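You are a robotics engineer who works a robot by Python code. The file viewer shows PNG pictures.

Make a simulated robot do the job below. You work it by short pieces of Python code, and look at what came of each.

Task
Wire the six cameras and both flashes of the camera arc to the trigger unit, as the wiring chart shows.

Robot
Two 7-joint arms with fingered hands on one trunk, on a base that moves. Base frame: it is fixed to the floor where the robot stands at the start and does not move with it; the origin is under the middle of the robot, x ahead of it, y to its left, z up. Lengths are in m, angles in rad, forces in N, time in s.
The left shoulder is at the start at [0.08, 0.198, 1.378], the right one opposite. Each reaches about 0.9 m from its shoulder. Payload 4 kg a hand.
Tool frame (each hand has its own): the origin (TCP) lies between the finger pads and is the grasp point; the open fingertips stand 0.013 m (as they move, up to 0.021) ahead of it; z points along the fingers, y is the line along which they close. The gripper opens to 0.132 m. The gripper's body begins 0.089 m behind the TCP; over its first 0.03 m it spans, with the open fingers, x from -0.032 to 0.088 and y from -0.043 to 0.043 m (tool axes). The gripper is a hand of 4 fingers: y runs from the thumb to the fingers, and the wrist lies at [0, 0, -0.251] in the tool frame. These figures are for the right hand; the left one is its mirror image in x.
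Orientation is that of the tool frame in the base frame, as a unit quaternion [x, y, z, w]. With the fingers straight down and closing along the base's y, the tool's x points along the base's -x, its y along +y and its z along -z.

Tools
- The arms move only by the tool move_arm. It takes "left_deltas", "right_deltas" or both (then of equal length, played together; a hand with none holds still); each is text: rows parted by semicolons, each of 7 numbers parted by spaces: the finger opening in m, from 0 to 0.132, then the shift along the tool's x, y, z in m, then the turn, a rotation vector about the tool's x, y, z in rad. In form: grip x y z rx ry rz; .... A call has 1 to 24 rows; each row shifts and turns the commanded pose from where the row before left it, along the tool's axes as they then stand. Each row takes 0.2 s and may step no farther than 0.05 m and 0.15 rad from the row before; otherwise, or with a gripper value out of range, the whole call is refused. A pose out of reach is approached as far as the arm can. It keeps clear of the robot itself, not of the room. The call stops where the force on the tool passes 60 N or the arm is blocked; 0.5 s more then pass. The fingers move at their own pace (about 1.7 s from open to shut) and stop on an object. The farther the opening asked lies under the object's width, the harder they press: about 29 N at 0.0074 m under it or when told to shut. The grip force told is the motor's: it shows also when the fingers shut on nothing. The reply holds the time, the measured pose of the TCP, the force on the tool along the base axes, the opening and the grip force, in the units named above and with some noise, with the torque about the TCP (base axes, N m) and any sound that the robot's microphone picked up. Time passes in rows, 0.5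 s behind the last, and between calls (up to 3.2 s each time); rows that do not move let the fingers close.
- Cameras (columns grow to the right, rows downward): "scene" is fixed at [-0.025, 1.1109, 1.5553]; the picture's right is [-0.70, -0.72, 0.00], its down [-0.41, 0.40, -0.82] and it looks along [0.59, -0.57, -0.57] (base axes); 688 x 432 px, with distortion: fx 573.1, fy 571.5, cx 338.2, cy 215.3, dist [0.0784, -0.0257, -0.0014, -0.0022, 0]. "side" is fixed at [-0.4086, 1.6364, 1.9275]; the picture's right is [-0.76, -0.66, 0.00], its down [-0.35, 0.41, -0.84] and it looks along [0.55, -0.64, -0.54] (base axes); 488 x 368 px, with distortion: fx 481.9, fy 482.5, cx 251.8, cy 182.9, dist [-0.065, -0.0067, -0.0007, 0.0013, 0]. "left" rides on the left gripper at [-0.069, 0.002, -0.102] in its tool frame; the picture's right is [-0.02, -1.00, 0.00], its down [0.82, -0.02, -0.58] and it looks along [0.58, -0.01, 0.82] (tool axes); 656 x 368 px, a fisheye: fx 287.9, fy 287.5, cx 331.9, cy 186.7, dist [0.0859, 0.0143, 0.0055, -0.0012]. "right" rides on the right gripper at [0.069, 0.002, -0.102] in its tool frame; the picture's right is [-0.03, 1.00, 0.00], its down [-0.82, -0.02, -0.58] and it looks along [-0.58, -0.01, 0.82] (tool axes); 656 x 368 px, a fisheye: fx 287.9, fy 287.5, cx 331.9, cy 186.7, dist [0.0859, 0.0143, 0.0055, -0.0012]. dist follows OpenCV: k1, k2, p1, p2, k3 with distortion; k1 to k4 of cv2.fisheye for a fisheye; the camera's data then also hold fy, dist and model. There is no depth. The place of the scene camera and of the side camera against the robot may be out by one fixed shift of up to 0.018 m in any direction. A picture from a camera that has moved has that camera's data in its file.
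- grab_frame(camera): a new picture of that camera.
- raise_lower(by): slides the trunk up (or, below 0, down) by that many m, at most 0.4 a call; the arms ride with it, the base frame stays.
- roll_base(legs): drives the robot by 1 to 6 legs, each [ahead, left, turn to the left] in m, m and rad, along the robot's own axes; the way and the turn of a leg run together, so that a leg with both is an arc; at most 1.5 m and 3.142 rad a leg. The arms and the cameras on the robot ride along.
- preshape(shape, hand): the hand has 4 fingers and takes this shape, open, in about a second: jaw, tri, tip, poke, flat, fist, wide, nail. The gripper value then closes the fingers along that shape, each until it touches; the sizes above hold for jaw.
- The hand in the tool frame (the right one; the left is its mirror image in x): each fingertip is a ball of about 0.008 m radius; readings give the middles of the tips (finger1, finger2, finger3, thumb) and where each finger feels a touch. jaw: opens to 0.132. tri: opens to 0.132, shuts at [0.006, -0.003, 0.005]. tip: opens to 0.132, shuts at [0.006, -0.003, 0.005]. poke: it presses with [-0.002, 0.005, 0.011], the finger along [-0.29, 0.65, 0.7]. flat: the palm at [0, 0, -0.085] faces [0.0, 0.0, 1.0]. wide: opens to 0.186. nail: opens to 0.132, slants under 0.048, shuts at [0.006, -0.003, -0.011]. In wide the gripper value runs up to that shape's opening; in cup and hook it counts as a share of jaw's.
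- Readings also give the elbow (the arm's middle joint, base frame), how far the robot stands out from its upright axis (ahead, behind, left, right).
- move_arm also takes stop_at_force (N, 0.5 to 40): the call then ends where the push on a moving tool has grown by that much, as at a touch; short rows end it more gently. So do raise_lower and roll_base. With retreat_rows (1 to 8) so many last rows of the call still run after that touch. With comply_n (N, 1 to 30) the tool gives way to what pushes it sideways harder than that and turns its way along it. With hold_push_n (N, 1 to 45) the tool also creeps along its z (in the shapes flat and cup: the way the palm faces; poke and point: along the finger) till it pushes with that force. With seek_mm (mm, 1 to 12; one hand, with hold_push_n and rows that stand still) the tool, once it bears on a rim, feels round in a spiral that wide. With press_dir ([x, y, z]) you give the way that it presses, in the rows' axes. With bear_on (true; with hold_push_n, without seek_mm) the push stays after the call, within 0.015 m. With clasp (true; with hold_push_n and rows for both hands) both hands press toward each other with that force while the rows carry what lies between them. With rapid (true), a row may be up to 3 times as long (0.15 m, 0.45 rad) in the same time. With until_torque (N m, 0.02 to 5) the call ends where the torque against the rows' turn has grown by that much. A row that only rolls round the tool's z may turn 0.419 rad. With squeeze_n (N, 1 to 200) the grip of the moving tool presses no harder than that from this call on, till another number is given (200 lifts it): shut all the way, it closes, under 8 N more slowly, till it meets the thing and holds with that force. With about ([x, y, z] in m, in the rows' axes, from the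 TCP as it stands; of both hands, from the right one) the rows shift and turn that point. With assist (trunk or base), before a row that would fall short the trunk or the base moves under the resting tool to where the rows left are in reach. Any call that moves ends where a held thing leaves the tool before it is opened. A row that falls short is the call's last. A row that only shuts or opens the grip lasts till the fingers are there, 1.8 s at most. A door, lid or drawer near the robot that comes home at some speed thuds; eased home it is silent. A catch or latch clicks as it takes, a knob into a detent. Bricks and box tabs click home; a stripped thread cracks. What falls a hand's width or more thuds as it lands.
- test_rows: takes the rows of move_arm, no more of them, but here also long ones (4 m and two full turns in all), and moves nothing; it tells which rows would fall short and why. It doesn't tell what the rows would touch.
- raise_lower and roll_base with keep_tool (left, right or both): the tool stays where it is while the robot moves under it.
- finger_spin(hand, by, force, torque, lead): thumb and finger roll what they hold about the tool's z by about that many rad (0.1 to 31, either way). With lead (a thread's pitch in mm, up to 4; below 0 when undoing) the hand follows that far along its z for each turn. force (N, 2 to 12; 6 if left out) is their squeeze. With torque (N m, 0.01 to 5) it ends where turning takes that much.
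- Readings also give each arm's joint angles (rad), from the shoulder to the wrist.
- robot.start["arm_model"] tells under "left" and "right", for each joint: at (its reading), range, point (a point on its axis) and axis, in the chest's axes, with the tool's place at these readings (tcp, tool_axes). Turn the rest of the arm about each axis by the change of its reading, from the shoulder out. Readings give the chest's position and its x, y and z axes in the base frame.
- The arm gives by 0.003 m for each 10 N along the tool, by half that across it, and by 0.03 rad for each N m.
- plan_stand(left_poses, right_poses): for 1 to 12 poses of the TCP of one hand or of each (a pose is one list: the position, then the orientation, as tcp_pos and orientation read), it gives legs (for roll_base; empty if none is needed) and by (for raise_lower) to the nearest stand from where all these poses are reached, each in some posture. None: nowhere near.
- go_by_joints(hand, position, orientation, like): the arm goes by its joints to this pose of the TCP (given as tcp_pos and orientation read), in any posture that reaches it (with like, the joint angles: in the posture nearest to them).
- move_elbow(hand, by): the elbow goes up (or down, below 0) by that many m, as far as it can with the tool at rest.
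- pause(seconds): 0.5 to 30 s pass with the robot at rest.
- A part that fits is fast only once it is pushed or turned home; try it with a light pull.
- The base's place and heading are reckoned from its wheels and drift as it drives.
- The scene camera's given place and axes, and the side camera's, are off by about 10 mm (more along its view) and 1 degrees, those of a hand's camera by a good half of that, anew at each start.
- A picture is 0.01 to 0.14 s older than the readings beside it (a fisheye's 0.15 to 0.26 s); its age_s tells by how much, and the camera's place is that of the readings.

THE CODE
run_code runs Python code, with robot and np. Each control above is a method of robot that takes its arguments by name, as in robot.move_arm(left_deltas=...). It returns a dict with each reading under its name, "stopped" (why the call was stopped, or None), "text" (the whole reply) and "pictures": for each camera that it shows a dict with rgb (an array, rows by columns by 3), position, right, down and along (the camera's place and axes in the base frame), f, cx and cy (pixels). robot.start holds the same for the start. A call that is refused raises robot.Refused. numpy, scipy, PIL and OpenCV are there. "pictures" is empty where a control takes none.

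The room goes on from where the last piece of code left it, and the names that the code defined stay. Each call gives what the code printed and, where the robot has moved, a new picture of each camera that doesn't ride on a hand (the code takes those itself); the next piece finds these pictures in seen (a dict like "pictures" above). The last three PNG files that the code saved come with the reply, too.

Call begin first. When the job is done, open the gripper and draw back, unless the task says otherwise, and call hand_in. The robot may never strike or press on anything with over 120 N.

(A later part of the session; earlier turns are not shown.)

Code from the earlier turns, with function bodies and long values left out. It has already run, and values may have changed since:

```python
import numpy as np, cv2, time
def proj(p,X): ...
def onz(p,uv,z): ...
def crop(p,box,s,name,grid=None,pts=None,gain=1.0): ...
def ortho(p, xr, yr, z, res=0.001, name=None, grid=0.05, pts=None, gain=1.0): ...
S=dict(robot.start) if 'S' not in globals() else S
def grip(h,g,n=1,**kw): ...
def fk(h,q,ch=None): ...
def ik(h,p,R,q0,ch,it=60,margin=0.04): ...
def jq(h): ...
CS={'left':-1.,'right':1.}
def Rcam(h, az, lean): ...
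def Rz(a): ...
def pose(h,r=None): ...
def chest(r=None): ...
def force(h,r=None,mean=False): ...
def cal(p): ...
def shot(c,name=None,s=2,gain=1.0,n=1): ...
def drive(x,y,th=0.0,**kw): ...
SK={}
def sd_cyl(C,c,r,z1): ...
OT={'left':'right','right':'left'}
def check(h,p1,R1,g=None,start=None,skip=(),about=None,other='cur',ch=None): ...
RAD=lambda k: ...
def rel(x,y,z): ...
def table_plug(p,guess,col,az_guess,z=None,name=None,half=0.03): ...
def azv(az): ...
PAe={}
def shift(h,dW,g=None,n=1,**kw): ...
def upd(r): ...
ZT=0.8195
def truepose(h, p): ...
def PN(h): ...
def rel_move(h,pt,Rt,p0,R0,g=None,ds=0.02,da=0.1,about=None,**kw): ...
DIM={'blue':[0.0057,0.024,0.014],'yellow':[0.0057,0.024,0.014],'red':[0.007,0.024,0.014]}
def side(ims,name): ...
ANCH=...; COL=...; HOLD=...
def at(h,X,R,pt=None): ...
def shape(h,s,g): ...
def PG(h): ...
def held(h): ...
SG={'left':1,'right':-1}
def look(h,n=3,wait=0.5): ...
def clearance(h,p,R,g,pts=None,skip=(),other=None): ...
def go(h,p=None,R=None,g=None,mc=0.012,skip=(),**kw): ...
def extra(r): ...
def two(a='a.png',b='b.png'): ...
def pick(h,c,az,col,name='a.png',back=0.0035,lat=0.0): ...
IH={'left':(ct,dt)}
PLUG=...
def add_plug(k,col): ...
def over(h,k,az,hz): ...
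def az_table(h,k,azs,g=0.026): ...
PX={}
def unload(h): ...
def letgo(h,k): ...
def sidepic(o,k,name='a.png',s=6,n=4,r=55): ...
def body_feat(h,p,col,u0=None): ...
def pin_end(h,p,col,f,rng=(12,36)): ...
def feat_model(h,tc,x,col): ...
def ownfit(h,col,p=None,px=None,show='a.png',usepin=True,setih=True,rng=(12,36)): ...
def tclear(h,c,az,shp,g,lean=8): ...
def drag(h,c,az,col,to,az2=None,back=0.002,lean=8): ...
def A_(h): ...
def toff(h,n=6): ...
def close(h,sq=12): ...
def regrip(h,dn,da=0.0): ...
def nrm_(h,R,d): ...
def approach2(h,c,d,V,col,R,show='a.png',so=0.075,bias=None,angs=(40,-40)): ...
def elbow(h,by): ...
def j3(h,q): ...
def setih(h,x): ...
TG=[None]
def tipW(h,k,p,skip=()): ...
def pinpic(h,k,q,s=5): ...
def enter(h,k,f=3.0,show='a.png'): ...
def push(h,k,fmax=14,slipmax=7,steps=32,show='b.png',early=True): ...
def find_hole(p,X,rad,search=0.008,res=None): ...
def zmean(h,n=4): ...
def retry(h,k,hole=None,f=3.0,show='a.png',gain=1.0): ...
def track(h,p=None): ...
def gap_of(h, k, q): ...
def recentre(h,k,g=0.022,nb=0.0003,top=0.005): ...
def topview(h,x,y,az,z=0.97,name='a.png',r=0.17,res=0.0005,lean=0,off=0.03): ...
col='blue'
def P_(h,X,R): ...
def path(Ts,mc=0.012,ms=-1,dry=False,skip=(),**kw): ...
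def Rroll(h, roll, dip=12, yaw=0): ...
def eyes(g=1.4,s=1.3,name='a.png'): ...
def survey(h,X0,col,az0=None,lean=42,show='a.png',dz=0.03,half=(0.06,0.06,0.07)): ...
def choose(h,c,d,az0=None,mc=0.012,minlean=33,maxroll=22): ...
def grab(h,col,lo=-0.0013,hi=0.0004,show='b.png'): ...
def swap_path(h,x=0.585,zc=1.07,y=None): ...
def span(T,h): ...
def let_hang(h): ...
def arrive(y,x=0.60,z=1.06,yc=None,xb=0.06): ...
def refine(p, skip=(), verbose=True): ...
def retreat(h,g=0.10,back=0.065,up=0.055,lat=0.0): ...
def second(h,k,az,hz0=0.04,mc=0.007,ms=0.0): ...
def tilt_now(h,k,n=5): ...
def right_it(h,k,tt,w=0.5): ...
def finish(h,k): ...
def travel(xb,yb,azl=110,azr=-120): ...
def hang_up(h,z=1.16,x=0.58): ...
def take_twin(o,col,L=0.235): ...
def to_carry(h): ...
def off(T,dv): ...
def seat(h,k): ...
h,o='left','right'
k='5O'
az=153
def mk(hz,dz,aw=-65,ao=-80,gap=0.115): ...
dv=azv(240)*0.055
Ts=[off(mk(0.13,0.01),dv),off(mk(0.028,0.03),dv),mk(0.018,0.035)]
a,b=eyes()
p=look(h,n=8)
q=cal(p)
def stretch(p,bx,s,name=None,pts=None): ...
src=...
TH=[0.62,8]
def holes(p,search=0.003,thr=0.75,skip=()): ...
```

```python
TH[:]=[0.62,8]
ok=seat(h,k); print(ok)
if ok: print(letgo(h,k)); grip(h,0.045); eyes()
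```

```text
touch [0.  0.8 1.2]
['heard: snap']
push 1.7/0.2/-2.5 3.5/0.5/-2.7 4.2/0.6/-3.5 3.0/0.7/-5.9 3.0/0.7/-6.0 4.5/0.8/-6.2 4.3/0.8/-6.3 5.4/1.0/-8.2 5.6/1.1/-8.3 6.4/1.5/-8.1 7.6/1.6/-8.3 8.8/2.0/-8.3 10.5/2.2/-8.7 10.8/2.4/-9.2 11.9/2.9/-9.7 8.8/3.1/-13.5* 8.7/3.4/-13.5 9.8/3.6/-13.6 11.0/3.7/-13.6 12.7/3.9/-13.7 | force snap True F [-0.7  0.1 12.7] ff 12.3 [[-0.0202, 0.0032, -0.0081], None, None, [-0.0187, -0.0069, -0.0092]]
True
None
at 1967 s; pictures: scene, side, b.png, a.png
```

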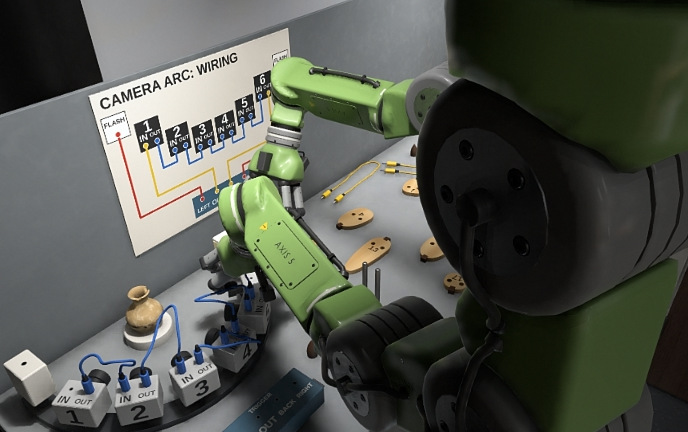

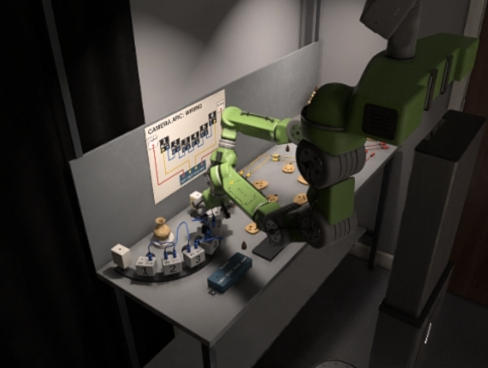

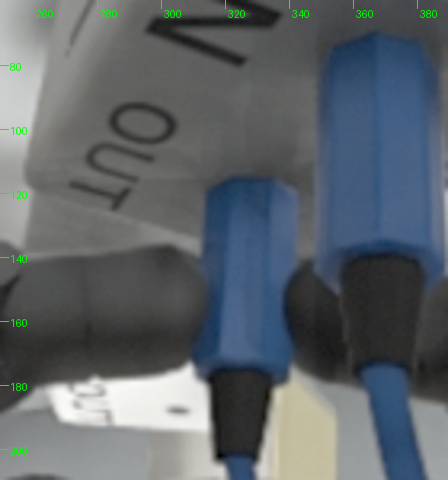

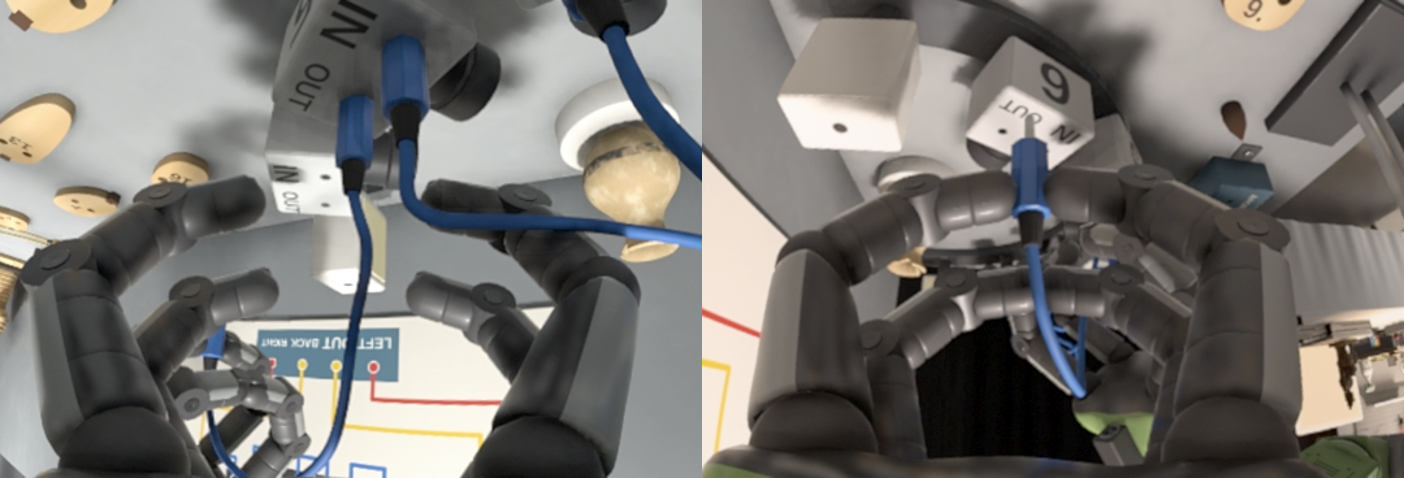

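```python
st=retreat(h,g=0.045,back=0.003,up=0.025)
if not st: st=retreat(h,g=0.045,back=0.06,up=0.045)
crop(shot(h,n=2),(0,0,656,368),1.3,'b.png',gain=1.4)
if not st:
    p,R=pose(h); go(h,p+[-0.01,0.05,0.07],quiet=True)
    h,o='right','left'; k='6I'; az_table(h,k,(-110,-100,-90,-80))
```

```text
retreat None [ 0.6  0.7 -0.1] other ff 11.8
retreat None [ 0.  -0.9  0.6] other ff 12.0
az -110 clear -0.0021 r5O | top 0.0084 cam6 | sight 0.043 | ik 0.0001 q5-7 [ 0.96 -1.57 -2.29]
az -100 clear -0.0061 r5O | top 0.0084 cam6 | sight 0.043 | ik 0.0001 q5-7 [ 1.01 -1.63 -2.45]
az -90 clear -0.0055 r5O | top 0.0084 cam6 | sight 0.043 | ik 0.0001 q5-7 [ 1.04 -1.66 -2.64]
az -80 clear -0.0032 r5O | top 0.0084 cam6 | sight 0.043 | ik 0.0028 q5-7 [ 1.01 -1.58 -2.9 ]
at 1977 s; pictures: scene, side, b.png
```

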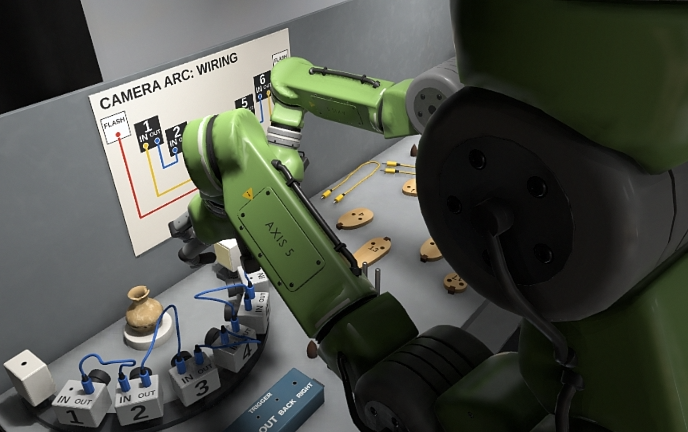

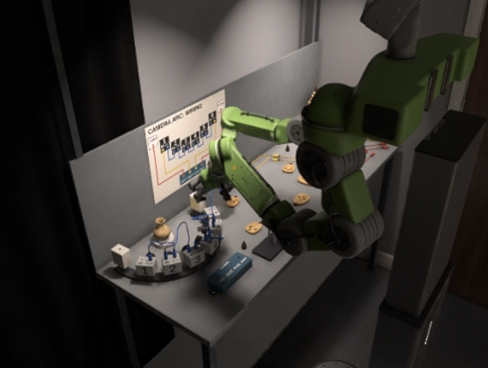

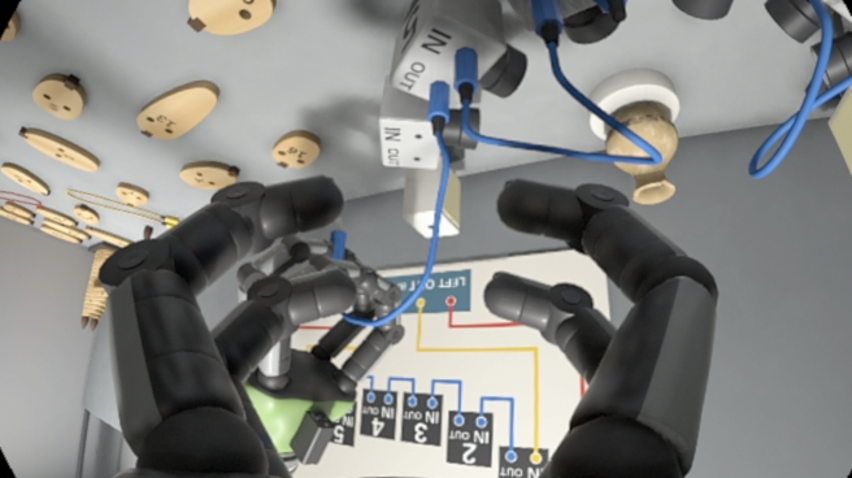

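```python
x,im=ownfit(h,col,show='a.png')
def scan(h,k,azs,psis=(None,),g=0.018):
    ch=chest(); ih=IH[h]; own=k if k[0]=='F' else ('trig' if k[0]=='T' else 'cam'+k[0])
    for ps in psis:
        if ps is not None: setih(h,[ps,0,5.5,0,0])
        out=[]
        for az in azs:
            p,R=over(h,k,az,-DIM[COL[0]][2]); q,e=ik(h,p,R,jq(h),ch,it=150); c=clearance(h,p,R,g,fk(h,q,ch)[2],skip=(own,)+tuple('cam'+n for n in '123456'))
            out.append('%d:%.1f%s%s'%(az,c[0]*1000,c[1],'' if e<0.001 else '(ik%.0f)'%(e*1000)))
        print(ps,' '.join(out))
    IH[h]=ih
scan(h,k,range(-135,-45,6),(None,40,48))
```

```text
(body only psi 32.2) right own: psi 31.7 side -1.6 s 5.4 n 0.4 y -0.9 | vf 106.0 vb 162.1 w 25.2 23.3 end [311.5  88.1] sc 0.47 res [ 0.3 -0.1 -0.1 -0.   0.1 -0.1]
None -135:-7.2r5O -129:-4.5p5O -123:-2.1p5O -117:1.1p5O -111:0.5r5O -105:-3.5r5O -99:-5.5r5O -93:-5.5r5O -87:-4.7r5O -81:-2.4r5O(ik3) -75:-0.4r5O(ik15) -69:1.2r5O(ik23) -63:2.1r5O(ik53) -57:4.1r5O(ik72) -51:6.8r5O(ik91)
40 -135:-4.6p5O -129:-3.3p5O -123:-0.8p5O -117:2.4p5O -111:0.1r5O -105:-2.1r5O -99:-2.6r5O -93:-2.2r5O -87:-0.2r5O -81:2.4r5O(ik10) -75:4.4r5O(ik22) -69:5.1r5O(ik57) -63:6.1r5O(ik75) -57:7.9r5O(ik92) -51:10.2r5O(ik108)
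48 -135:-4.6p5O -129:-3.1p5O -123:-0.5p5O -117:2.8p5O -111:1.7r5O -105:0.9r5O -99:1.1r5O -93:2.4r5O -87:4.8r5O(ik8) -81:7.1FR(ik22) -75:8.8FR(ik55) -69:9.5r5O(ik73) -63:10.6r5O(ik90) -57:12.3r5O(ik104) -51:14.4r5O(ik118)
at 1977 s; pictures: a.png
```

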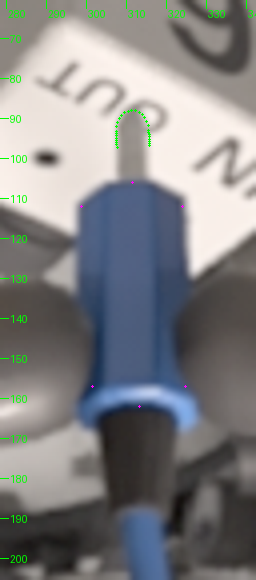

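```python
def fine_clear(h,k,az,gA,gB,hz=None):
    hz=-DIM[COL[0]][2] if hz is None else hz; p,R=over(h,k,az,hz); Ls=[]
    for x,g in ((CS[h]*0.018,gA),(-CS[h]*0.018,gB)):
        o_=g/2+0.008
        for sy in (-1,1):
            kk=[np.array([x,sy*a_,b_]) for a_,b_ in [[o_,-0.011],[o_+0.021,-0.016],[0.054+(o_-0.012)*0.7,-0.044],[0.033,-0.087]]]; rr=[0.0085,0.0105,0.013,0.013]
            for i in range(3):
                for t in np.linspace(0,1,6): Ls.append([*(kk[i]+(kk[i+1]-kk[i])*t),rr[i]+(rr[i+1]-rr[i])*t])
    Ls=np.array(Ls); C=Ls[:,:3]@R.T+p; best=(9,'')
    for j,cj in PLUG.items():
        for nm,r_,z_ in (('p',DIM[cj][0]+0.0003,DIM[cj][1]),('r',0.003,DIM[cj][1]+0.0105)):
            v=(sd_cyl(C,SK[j],r_,SK[j][2]+z_)-Ls[:,3]).min()
            if v<best[0]: best=(v,nm+j)
    return '%.1f%s'%(best[0]*1000,best[1])
for az in range(-128,-78,4): print(az,fine_clear(h,k,az,0.012,0.0),fine_clear(h,k,az,0.016,0.016),fine_clear(h,k,az,0.026,0.026))
```

```text
-128 -2.9p5O -4.0p5O -7.6p5O
-124 -0.9p5O -1.9p5O -5.4p5O
-120 1.4p5O 0.1p5O -2.8p5O
-116 3.4p5O 2.2p5O -0.1p5O
-112 5.5p5O 3.4r5O 1.7r5O
-108 5.0r5O 1.2r5O -0.8r5O
-104 3.5r5O -1.0r5O -2.5r5O
-100 2.3r5O -2.5r5O -3.1r5O
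-96 0.7r5O -3.0r5O -3.5r5O
-92 -0.5r5O -3.0r5O -3.6r5O
-88 -1.0r5O -2.9r5O -3.6r5O
-84 -0.8r5O -2.1r5O -2.7r5O
-80 0.0r5O -1.0r5O -1.7r5O
at 1977 s; pictures: none, as the robot has not moved
```

```python
e=second(h,k,-113,mc=0.005); crop(shot(h,n=2),(0,0,656,368),1.4,'b.png',gain=1.4)
```

```text
path ok ff 0.0 12.5 False True
(body only psi 30.7) right own: psi 31.2 side -1.9 s 5.8 n 0.3 y -0.9 | vf 106.0 vb 161.0 w 25.3 23.3 end [311.3  88.1] sc 0.45 res [-0.3  0.1  0.1 -0.   0.1  0. ]
path ok ff 0.0 11.9 False True
(body only psi 29.7) right own: psi 26.1 side -2.3 s 5.3 n 0.5 y -1.0 | vf 106.1 vb 160.4 w 26.7 22.2 end [310.9  93.2] sc 0.49 res [ 3.2 -0.3 -0.5  0.   0.1  0. ]
tip [ 1.69 -2.37 12.08] True 5
tip [0.43 0.44 4.23] True 5
tip [-0.5   0.    4.33] True 5
tip [-0.51  0.    4.3 ] True 5
tip [0.81 0.12 4.25] True 5
tip [-0.2  -0.34  4.31] True 5
down: stopped in row 13 (r F [ 0.6 -0.5  0.2] ff 12.0 True
now tip [-0.51 -0.66 -2.45] pinch [-1.1  0.1 29.4]
at 1995 s; pictures: scene, side, a.png, b.png
```

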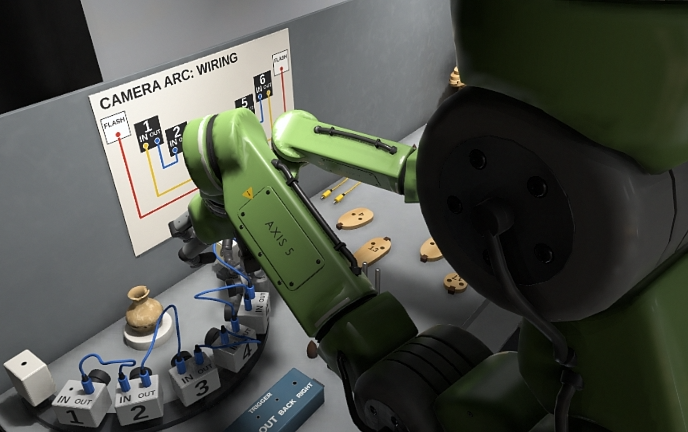

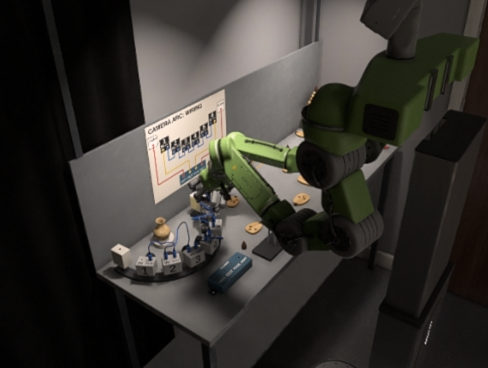

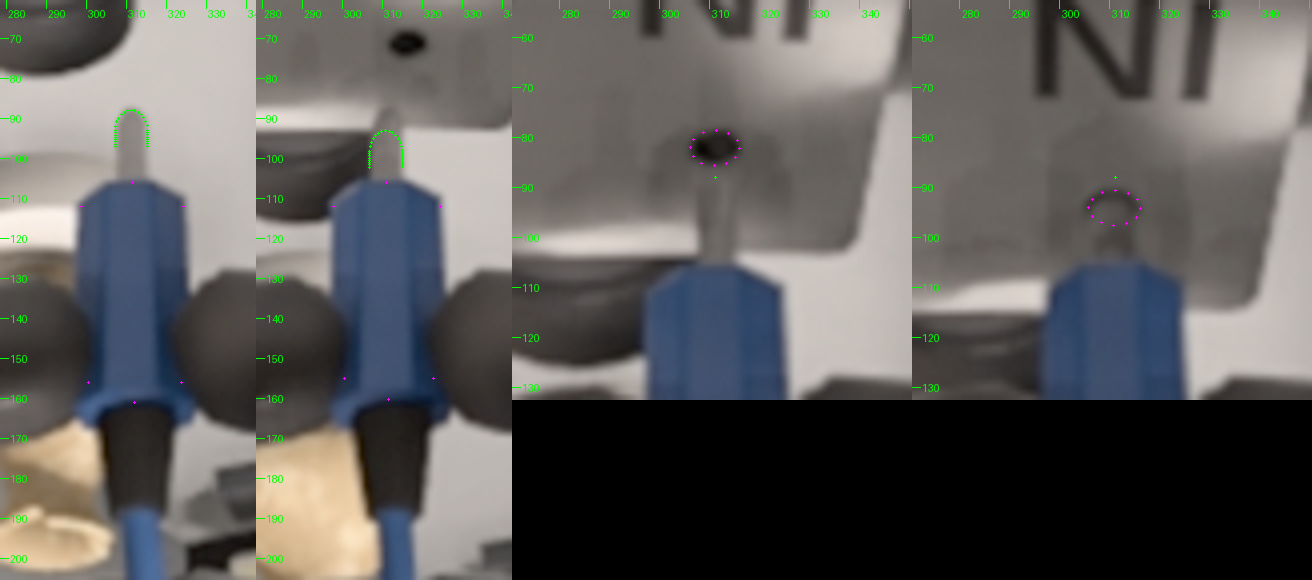

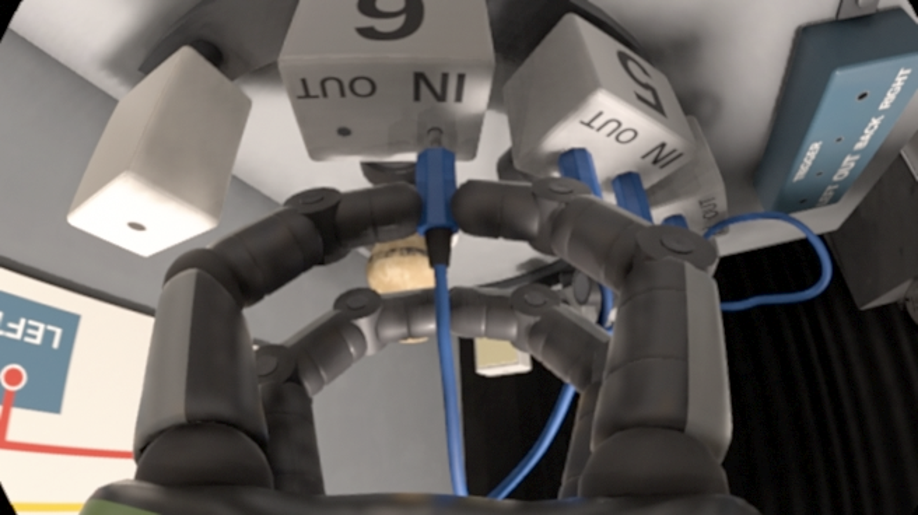

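```python
def letgo(h,k,g=0.026):
    unload(h); grip(h,min(g,2*DIM[COL[0]][0]+0.004)); grip(h,g,n=2); HOLD[h]=None; add_plug(k,COL[0]); ANCH[0]=SK[k].copy() if HOLD[OT[h]] else None
    r=shift(h,[0,0,0.022],n=8,stop_at_force=2.5); return r['stopped']
snap,why,F=push(h,k,slipmax=8)
if snap: print(letgo(h,k,0.017)); grip(h,0.04); eyes()
```

```text
['heard: snap']
push 1.8/0.1/-2.5 4.0/0.3/-2.9 4.7/0.5/-3.2 5.0/0.6/-5.3 3.6/0.6/-5.9 5.8/1.0/-5.9 5.9/1.0/-5.9 7.4/1.4/-6.3 8.7/2.1/-7.6 8.8/2.3/-7.8 9.7/3.1/-6.8 11.0/3.3/-7.1 11.6/3.7/-9.0 12.0/3.7/-9.0 10.0/3.7/-10.9 9.1/4.2/-13.1* 9.1/4.1/-13.2 11.8/4.6/-13.2 12.6/4.7/-13.3 | force snap True F [-2.4 -0.8 12.6] ff 12.5 [[0.0188, 0.0048, -0.0079], None, None, [0.0193, -0.0057, -0.0089]]
None
at 2028 s; pictures: scene, side, b.png, a.png
```

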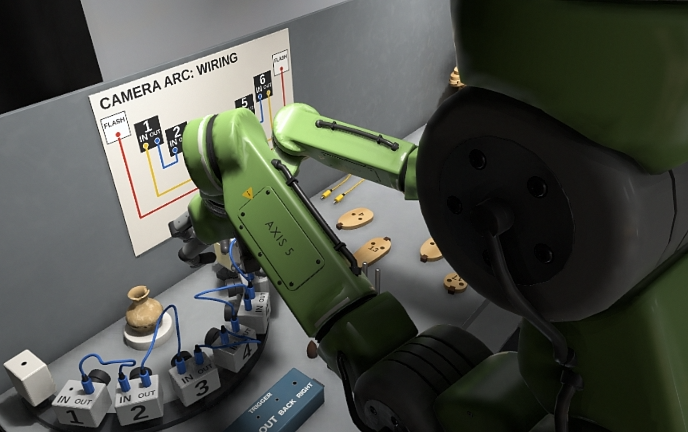

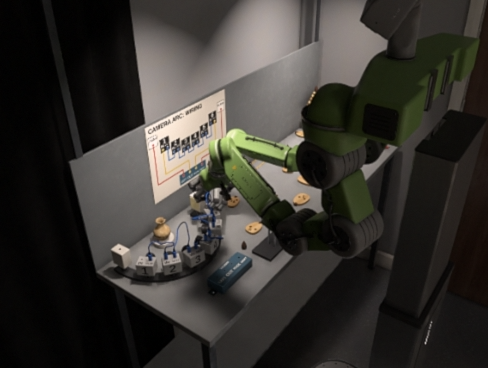

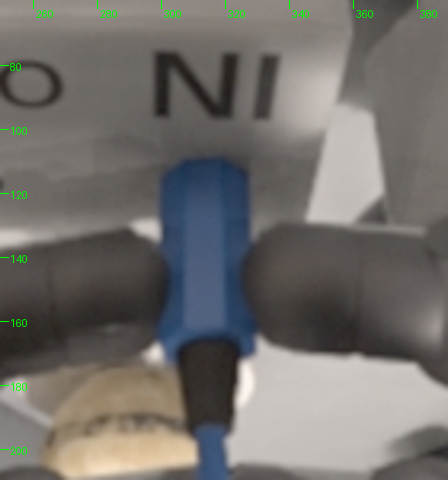

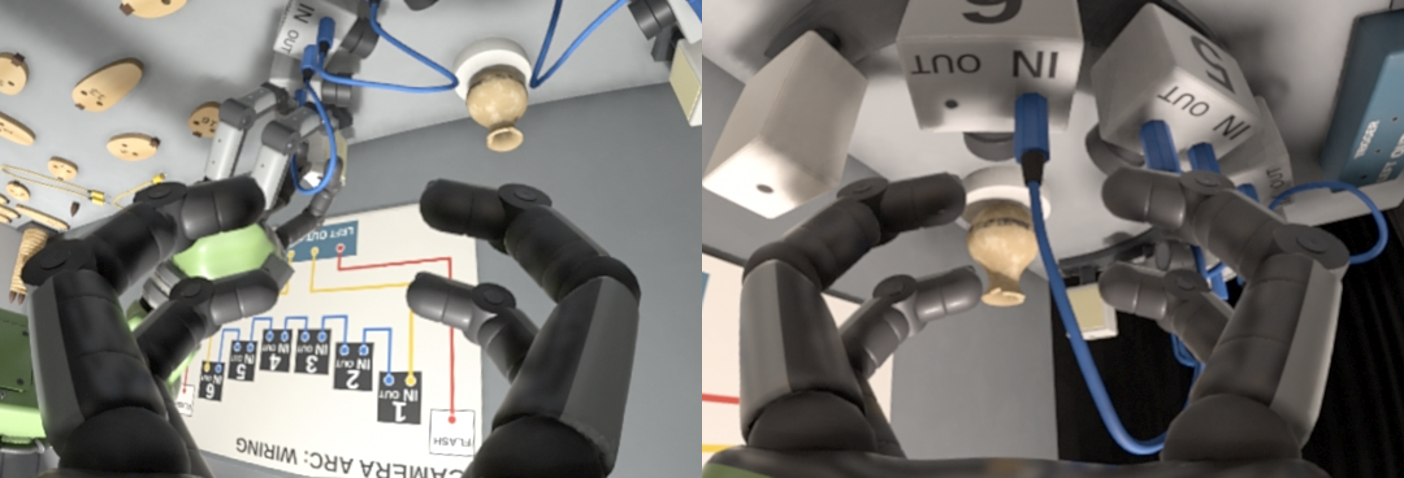

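```python
st=retreat(h,g=0.045,back=0.06,up=0.045); crop(shot(h,n=2),(0,0,656,368),1.2,'b.png',gain=1.4)
if not st:
    p,R=pose(h); go(h,p+[-0.02,-0.02,0.09],quiet=True)
    travel(0.06,0.02,azl=170,azr=-150)
    print(S['stands out'],S['trunk travel left (down, up)'],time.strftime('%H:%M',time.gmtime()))
    grip('left',0.12); go('left',*P_('left',[0.70,0.10,1.02],Rcam('left',180,10)),quiet=True); a=look('left',n=3)
    ortho(a,(0.55,0.89),(-0.15,0.35),ZT+0.005,0.0005,'a.png',gain=1.3)
```

```text
retreat None [ 0.3 -0.2 -0.2] other ff 0.1
path ok ff 0.0 0.0 False False
base [ 0.0555  0.0142 -0.0132] None
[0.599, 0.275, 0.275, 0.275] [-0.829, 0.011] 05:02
at 2044 s; pictures: scene, side, b.png, a.png
```

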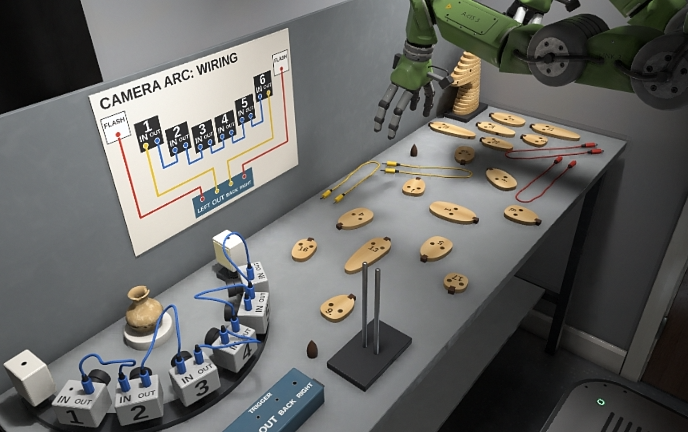

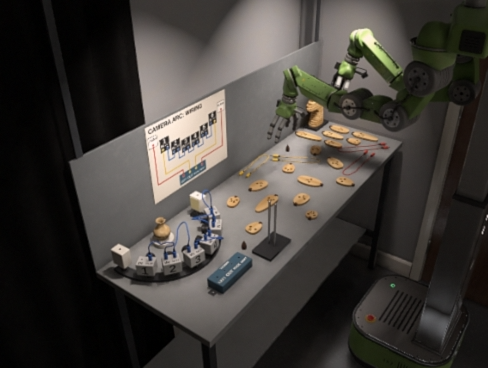

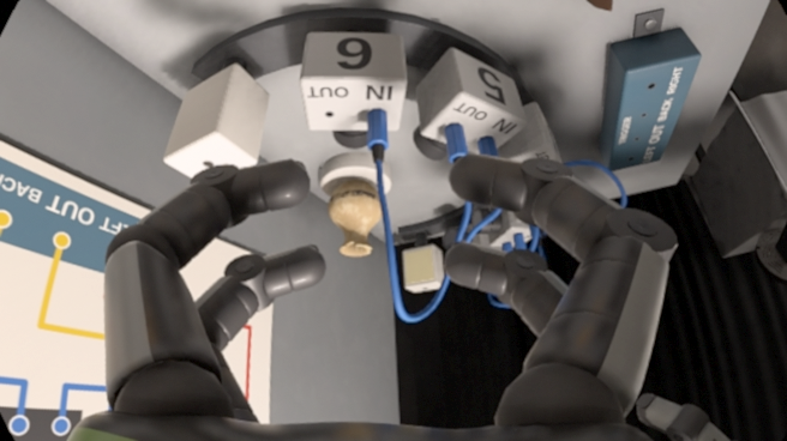

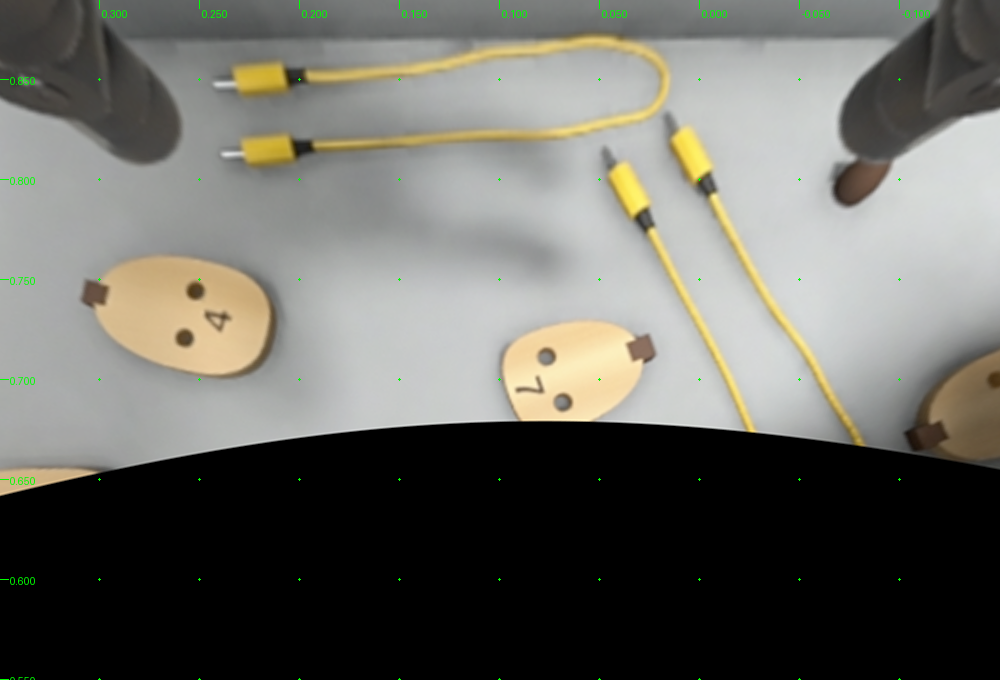

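```python
grip('right',0.12)
go('right',*P_('right',[0.40,-0.40,1.05],Rcam('right',-165,15)),quiet=True)
go('right',*P_('right',[0.27,-0.42,0.93],Rcam('right',-160,15)),quiet=True); b=look('right',n=4)
crop(b,(0,0,656,368),1.8,'a.png',gain=2.2,grid=50); print(b['position'])
```

```text
Traceback (most recent call last):
  File "code201", line 2, in <module>
    go('right',*P_('right',[0.40,-0.40,1.05],Rcam('right',-165,15)),quiet=True)
    ~~^^^^^^^^^^^^^^^^^^^^^^^^^^^^^^^^^^^^^^^^^^^^^^^^^^^^^^^^^^^^^^^^^^^^^^^^^
Unsafe: right clearance -0.0245 to trunk, ik err 0.0002 q [ 0.78 -0.58  1.22  1.45  1.27 -2.55 -1.49]
at 2045 s; pictures: scene, side
```

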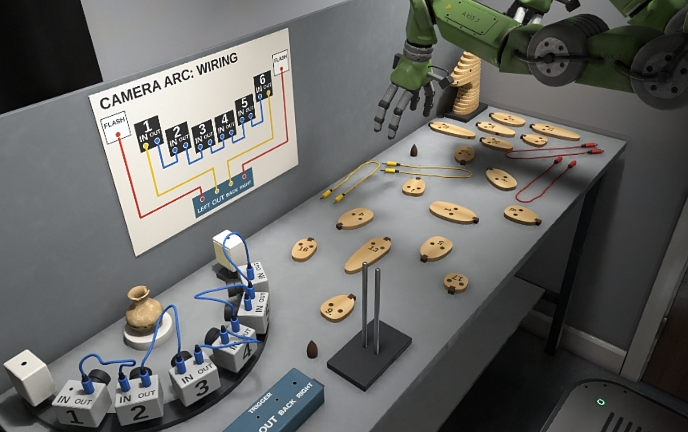

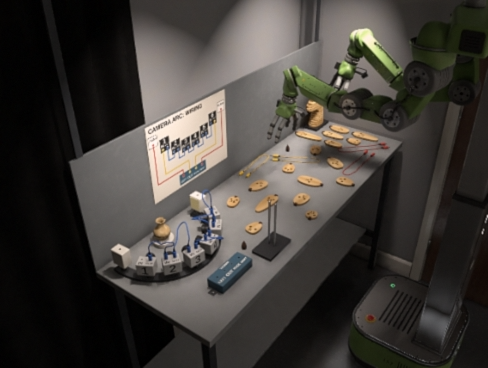

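```python
sc=shot('scene',n=6); sd=shot('side',n=6)
side([crop(sc,(380,150,688,432),2.4,None,gain=2.8),crop(sd,(120,150,440,368),2.6,None,gain=2.8)],'a.png')
```

```text
at 2045 s; pictures: a.png
```

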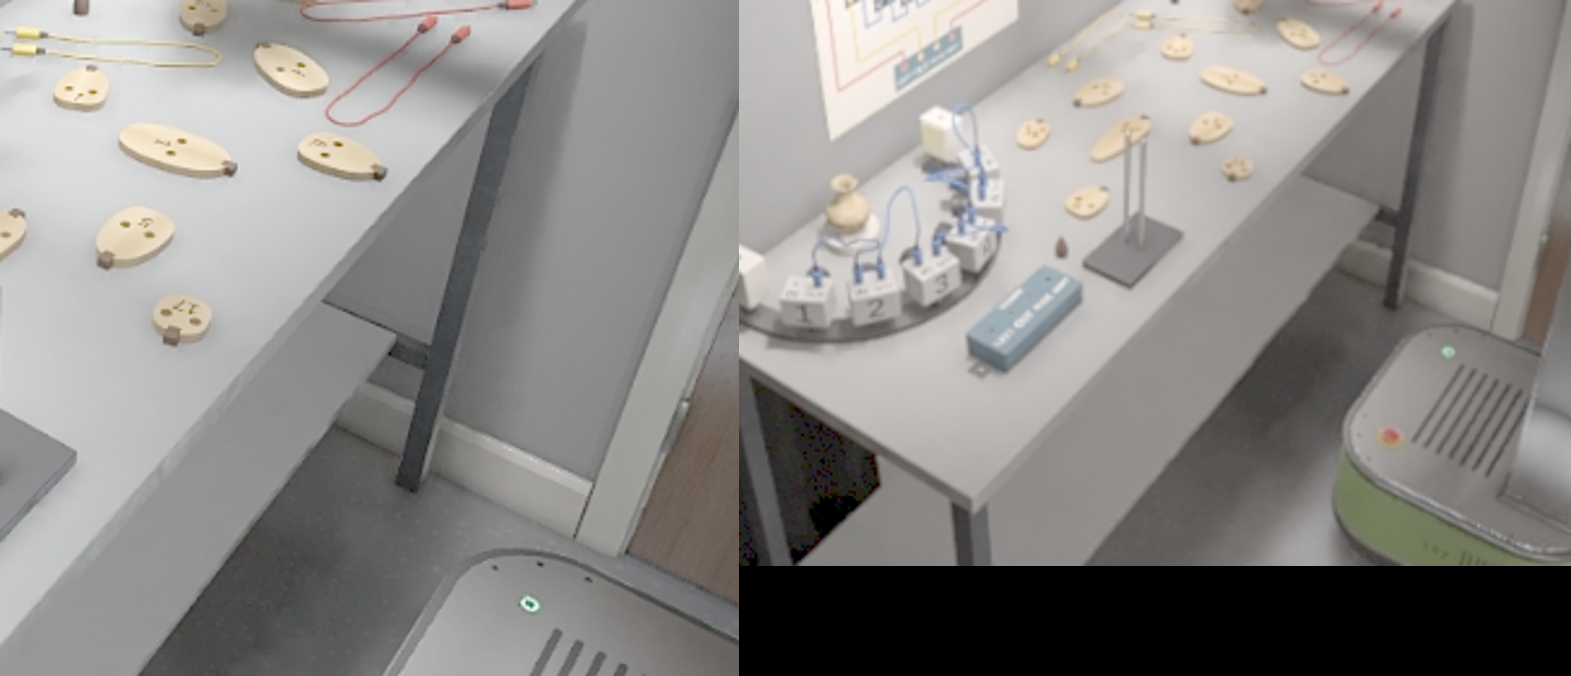

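```python
def toWcam(p):
    q=dict(p); Z=Rz(np.radians(-6.0)); q['position']=Z@p['raw'][0]; q['right'],q['down'],q['along']=(Z@p['raw'][1]).T; return q
scw=toWcam(sc); leg=onz(scw,[550,353],0); print('leg',leg)
for z in (0.2,0.25,0.3,0.35): print(z,'rail at leg',onz(scw,[558,298],z),'shelf corner',onz(scw,[543.8,288.8],z+0.015),'edge',onz(scw,[440,430],z+0.015))
cc,Ac=chest()
for xb,dz in ((0.06,0),(0.12,-0.1),(0.14,-0.12),(0.14,-0.18)):
    ch=(np.array([xb,0.25,cc[2]+dz]),np.eye(3)); out=[]
    for X,az in (((0.795,0.035),27),((0.78,0.07),27)):
        p,R=P_('right',[*X,ZT+0.009],Rcam('right',az,8)); q,e=ik('right',p,R,[-0.1,0.3,1.0,0.4,0.65,-1.7,1.8],ch,it=200); out.append((round(e,4),q.round(2)))
    print(xb,dz,out)
```

```text
leg [ 0.4089 -0.4217 -0.    ]
0.2 rail at leg [ 0.4462 -0.4745  0.2   ] shelf corner [ 0.4969 -0.47    0.215 ] edge [0.4773 0.2287 0.215 ]
0.25 rail at leg [ 0.4331 -0.4162  0.25  ] shelf corner [ 0.4818 -0.4111  0.265 ] edge [0.4629 0.2614 0.265 ]
0.3 rail at leg [ 0.42   -0.3578  0.3   ] shelf corner [ 0.4666 -0.3523  0.315 ] edge [0.4485 0.2942 0.315 ]
0.35 rail at leg [ 0.407  -0.2995  0.35  ] shelf corner [ 0.4515 -0.2935  0.365 ] edge [0.4341 0.327  0.365 ]
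0.06 0 [(np.float64(0.0981), array([ 0.01,  0.83, -0.06,  0.63,  0.43, -1.73,  1.56])), (np.float64(0.0867), array([-0.04,  0.82, -0.06,  0.63,  0.44, -1.73,  1.62]))]
0.12 -0.1 [(np.float64(0.0115), array([ 0.02,  1.09, -0.15,  0.43,  0.48, -1.78,  1.64])), (np.float64(0.0002), array([-0.04,  1.08, -0.03,  0.23,  0.46, -1.69,  1.67]))]
0.14 -0.12 [(np.float64(0.0001), array([ 0.02,  0.86,  0.35,  0.16,  0.5 , -1.81,  1.66])), (np.float64(0.0), array([-0.04,  0.71,  0.55,  0.16,  0.54, -1.87,  1.74]))]
0.14 -0.18 [(np.float64(0.0), array([ 0.02,  0.76,  0.63,  0.13,  0.6 , -2.01,  1.75])), (np.float64(0.0001), array([-0.04,  0.64,  0.78,  0.13,  0.64, -2.06,  1.84]))]
at 2045 s; pictures: none, as the robot has not moved
```

```python
def trunk(by,**kw):
    r=upd(robot.raise_lower(by=by,**kw)); extra(r); print('chest',chest()[0].round(3),r['stopped']); return r
h,o='left','right'; s=SG[h]; col='yellow'; COL[0]=col
path([{h:P_(h,rel(0.52,0.17,1.16),Rcam(h,180,25)),o:P_(o,rel(0.48,-0.17,1.17),Rcam(o,-110,20))}])
drive(0.13,0.02); trunk(-0.15)
shape(h,'jaw',0.11)
go(h,*at(h,[0.78,0.21,0.92],Rcam(h,180,25)),quiet=True); a=look(h,n=3)
c1,az1=table_plug(a,(0.815,0.216),col,90); c2,az2=table_plug(a,(0.851,0.219),col,90)
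ortho(a,(0.70,0.89),(0.05,0.35),ZT+0.006,0.0003,'a.png',gain=1.3,pts=[c1,c2])
```

```text
path ok ff 0.2 0.0 False False
base [0.1282 0.0208 0.0008] None
chest [0.13  0.021 1.268] None
plug [0.8151 0.2152] az 96.8 L 0.0250 W 0.0141
plug [0.8498 0.2194] az 94.5 L 0.0251 W 0.0156
at 2058 s; pictures: scene, side, a.png
```

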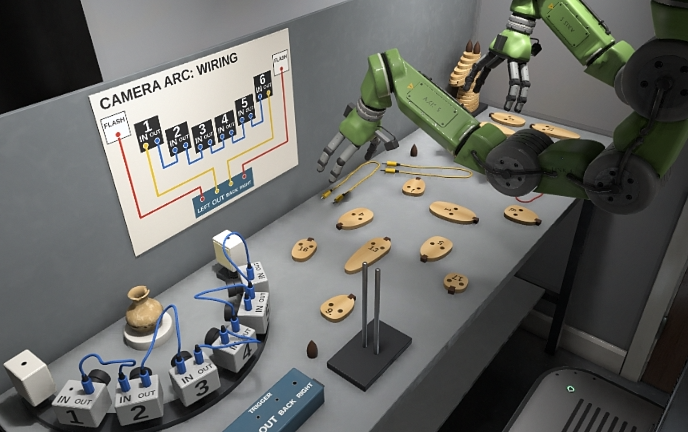

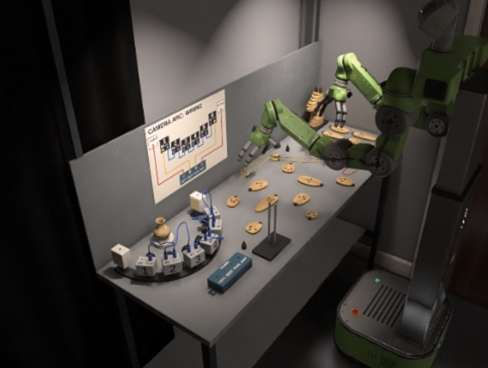

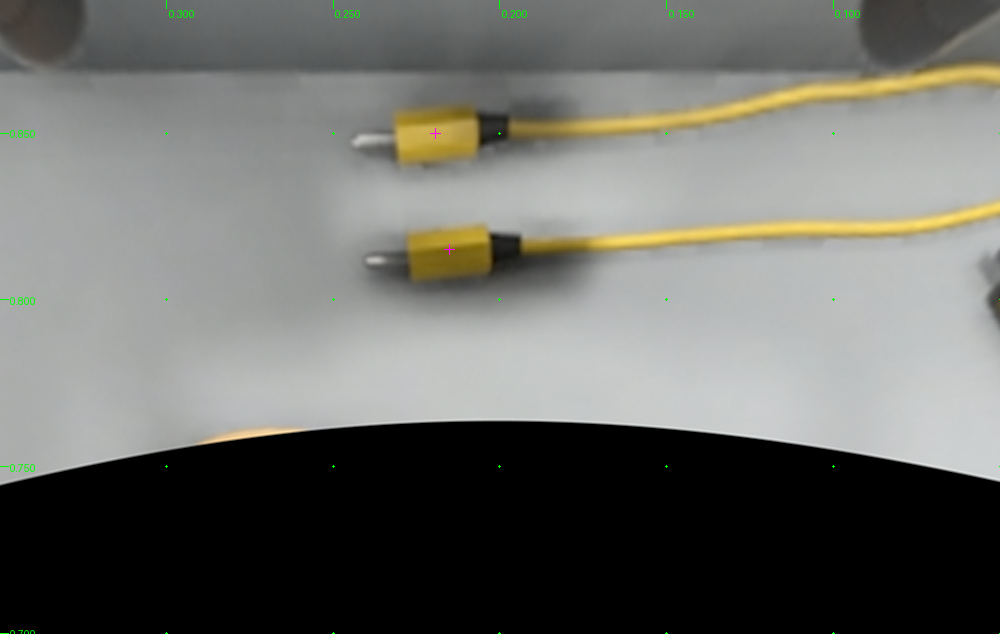

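```python
grip(h,0.003,n=2,squeeze_n=5); R=Rcam(h,185,45); X=np.array([0.8328,0.2165,ZT+0.0097])
go(h,*at(h,X+[-0.01,0,0.04],R),quiet=True,mc=0.008); a=look(h,n=3)
print(check(h,*at(h,X,R),skip=('table',))[:3])
p0,R0=truepose(h,a); rel_move(h,*at(h,X+[0,0,0.018],R),p0,R0,ds=0.008,stop_at_force=2.5)
a=look(h,n=3); p0,R0=truepose(h,a); print('tips at',p0+R0@PAe[h]); crop(a,(200,20,460,260),2.5,'b.png',gain=1.4)
dv=X-(p0+R0@PAe[h]); shift(h,[dv[0],dv[1],0])
r=shift(h,[0,0,dv[2]-0.003],n=14,stop_at_force=2,quiet=True); z=(pose(h)[0]+pose(h)[1]@PAe[h]); print(z,r['stopped'])
if z[2]<ZT+0.0135:
    shift(h,[0,0,0.0012]); shift(h,azv(185)*0.027,n=9,stop_at_force=3); shift(h,-azv(185)*0.004); shift(h,[-0.002,0,0.035],n=4)
    grip(h,0.11) if False else None
    go(h,*at(h,[0.77,0.21,0.92],Rcam(h,180,25)),quiet=True,g=0.11,mc=0.008); a=look(h,n=3)
    c1,az1=table_plug(a,(0.792,0.214),col,90); c2,az2=table_plug(a,(0.851,0.219),col,90)
    ortho(a,(0.70,0.89),(0.05,0.35),ZT+0.006,0.0004,'a.png',gain=1.3,pts=[c1,c2]); two()
```

```text
(np.float64(0.006580086829570694), 'panel', np.float64(6.23315592911027e-06))
tips at [0.8343 0.216  0.8466]
[0.8323 0.2176 0.8308] stopped in row 14 (left hand): the force on the tool changed by as much as was asked; the commanded pose now lies on the row's line, as far along as the tool got
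plug [0.7912 0.2137] az 98.0 L 0.0250 W 0.0136
plug [0.8515 0.2193] az 99.4 L 0.0250 W 0.0156
at 2078 s; pictures: scene, side, a.png
```

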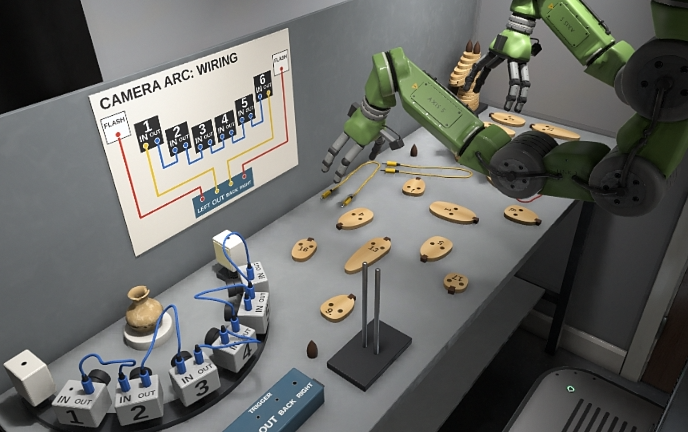

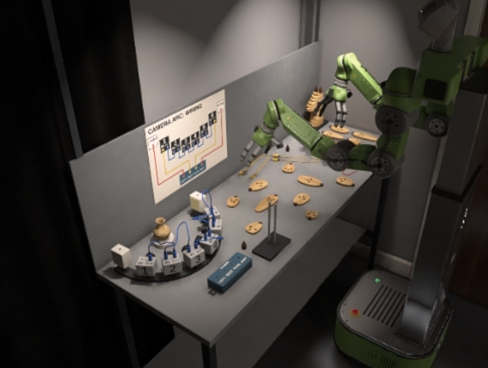

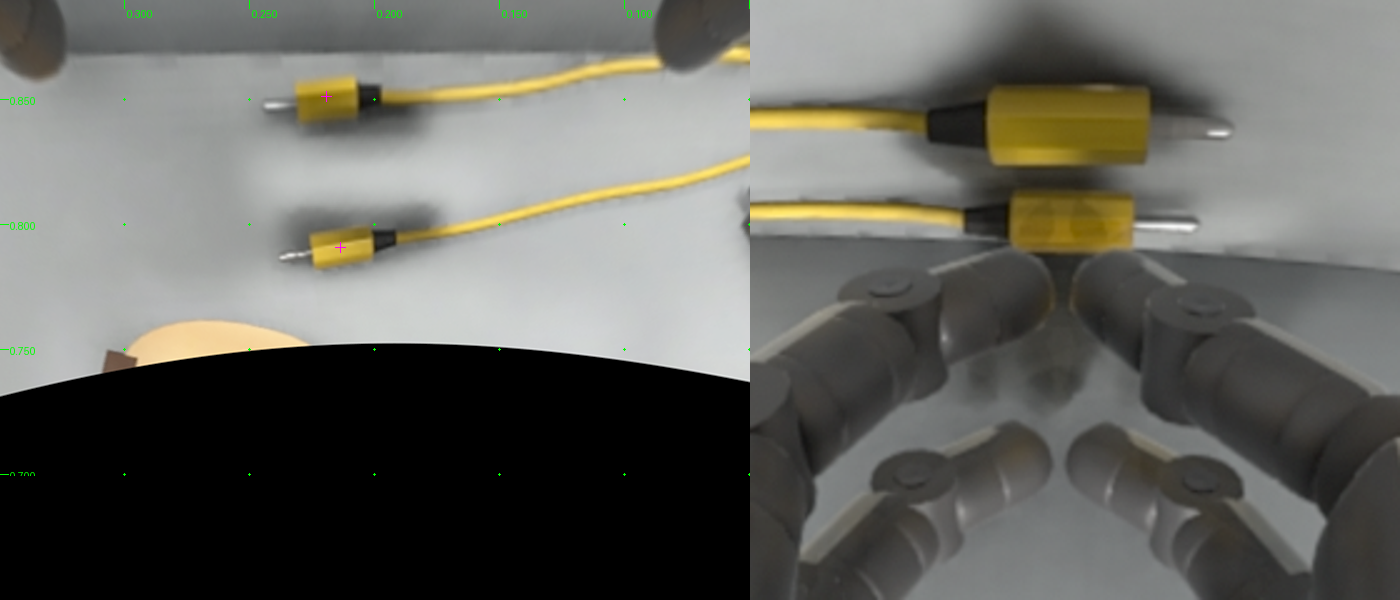

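```python
print(tclear(h,c1,az1,'nail',0.024),tclear(h,c1,az1,'jaw',0.022))
go(h,*at(h,[0.75,0.21,0.93],Rcam(h,150,15)),quiet=True,g=0.03)
shape(h,'nail',0.024); go(h,*P_(h,[0.77,0.21,0.91],Rcam(h,az1,8)),quiet=True)
pick(h,c1,az1,col)
```

```text
(np.float64(0.008), 'panel', np.float64(0.0)) (np.float64(0.0206), 'panel', np.float64(0.0002))
plug [0.7932 0.2122] az 99.3 L 0.0272 W 0.0115
plug [0.7919 0.2137] az 99.8 L 0.0274 W 0.0116
nails down at 0.8279 None
held True 12.4 [[-0.0194, 0.0044, -0.011], None, None, [-0.0194, -0.0072, -0.0106]]
at 2098 s; pictures: scene, side, a.png
```

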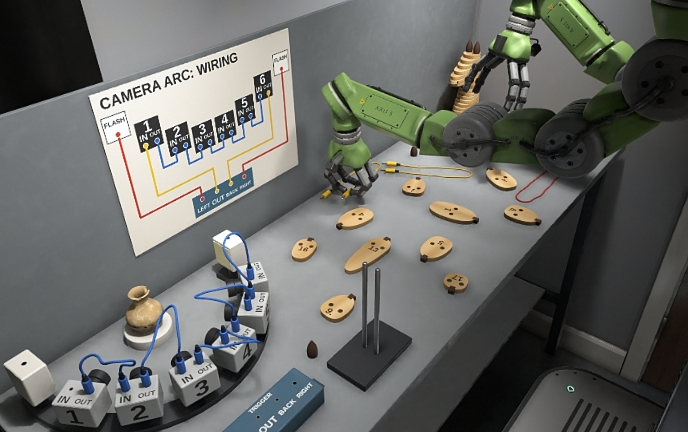

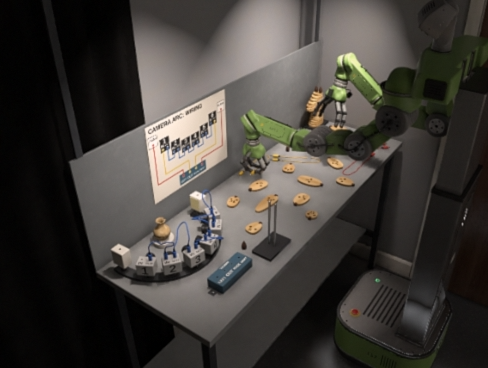

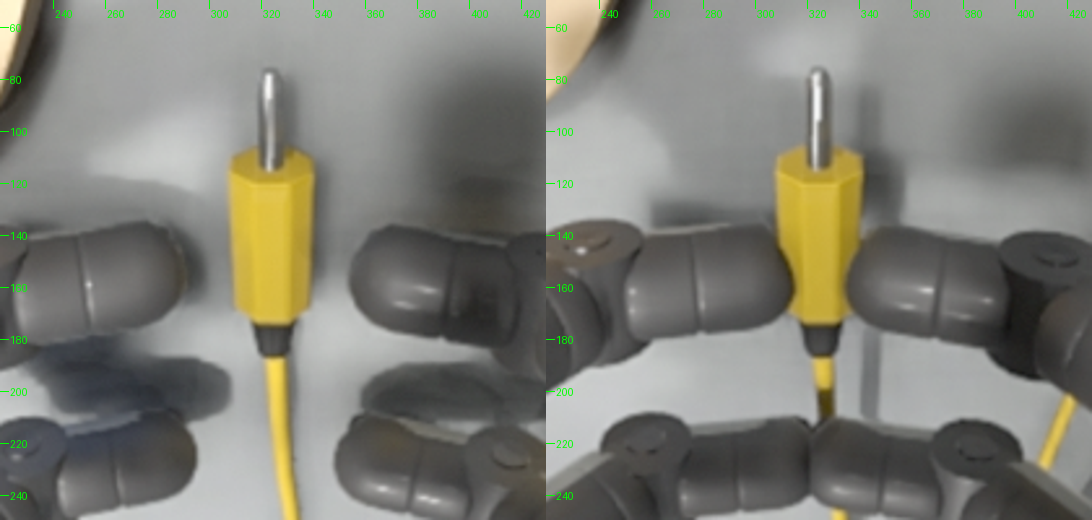

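```python
X=A_(h); R=pose(h)[1]
path([{h:P_(h,[0.775,0.19,0.91],R)},{h:P_(h,[0.75,0.17,0.94],Rcam(h,155,8))},{h:P_(h,[0.73,0.16,0.96],Rcam(h,215,0))},{h:P_(h,[0.73,0.15,0.98],Rcam(h,270,-30))},{h:P_(h,[0.73,0.14,1.03],Rroll(h,0))},{h:P_(h,[0.74,0.14,1.10],Rroll(h,0))}],mc=0.006)
trunk(0.145); print(A_(h),held(h))
path([{h:P_(h,[0.73,0.14,1.36],Rroll(h,0))}],ds=0.01); print(jq(h).round(2))
```

```text
Traceback (most recent call last):
  File "code207", line 2, in <module>
    path([{h:P_(h,[0.775,0.19,0.91],R)},{h:P_(h,[0.75,0.17,0.94],Rcam(h,155,8))},{h:P_(h,[0.73,0.16,0.96],Rcam(h,215,0))},{h:P_(h,[0.73,0.15,0.98],Rcam(h,270,-30))},{h:P_(h,[0.73,0.14,1.03],Rroll(h,0))},{h:P_(h,[0.74,0.14,1.10],Rroll(h,0))}],mc=0.006)
    ~~~~^^^^^^^^^^^^^^^^^^^^^^^^^^^^^^^^^^^^^^^^^^^^^^^^^^^^^^^^^^^^^^^^^^^^^^^^^^^^^^^^^^^^^^^^^^^^^^^^^^^^^^^^^^^^^^^^^^^^^^^^^^^^^^^^^^^^^^^^^^^^^^^^^^^^^^^^^^^^^^^^^^^^^^^^^^^^^^^^^^^^^^^^^^^^^^^^^^^^^^^^^^^^^^^^^^^^^^^^^^^^^^^^^^^^^^^^^^^^^^^^^^^
Unsafe: clear 0.0624 panel ik 0.0035 slack 9.000 q [ 0.13  0.35  1.36  0.04  1.33 -2.23  0.77] [ 0.08 -0.34  1.66  0.88  1.68 -2.86 -1.37]
at 2106 s; pictures: scene, side
```

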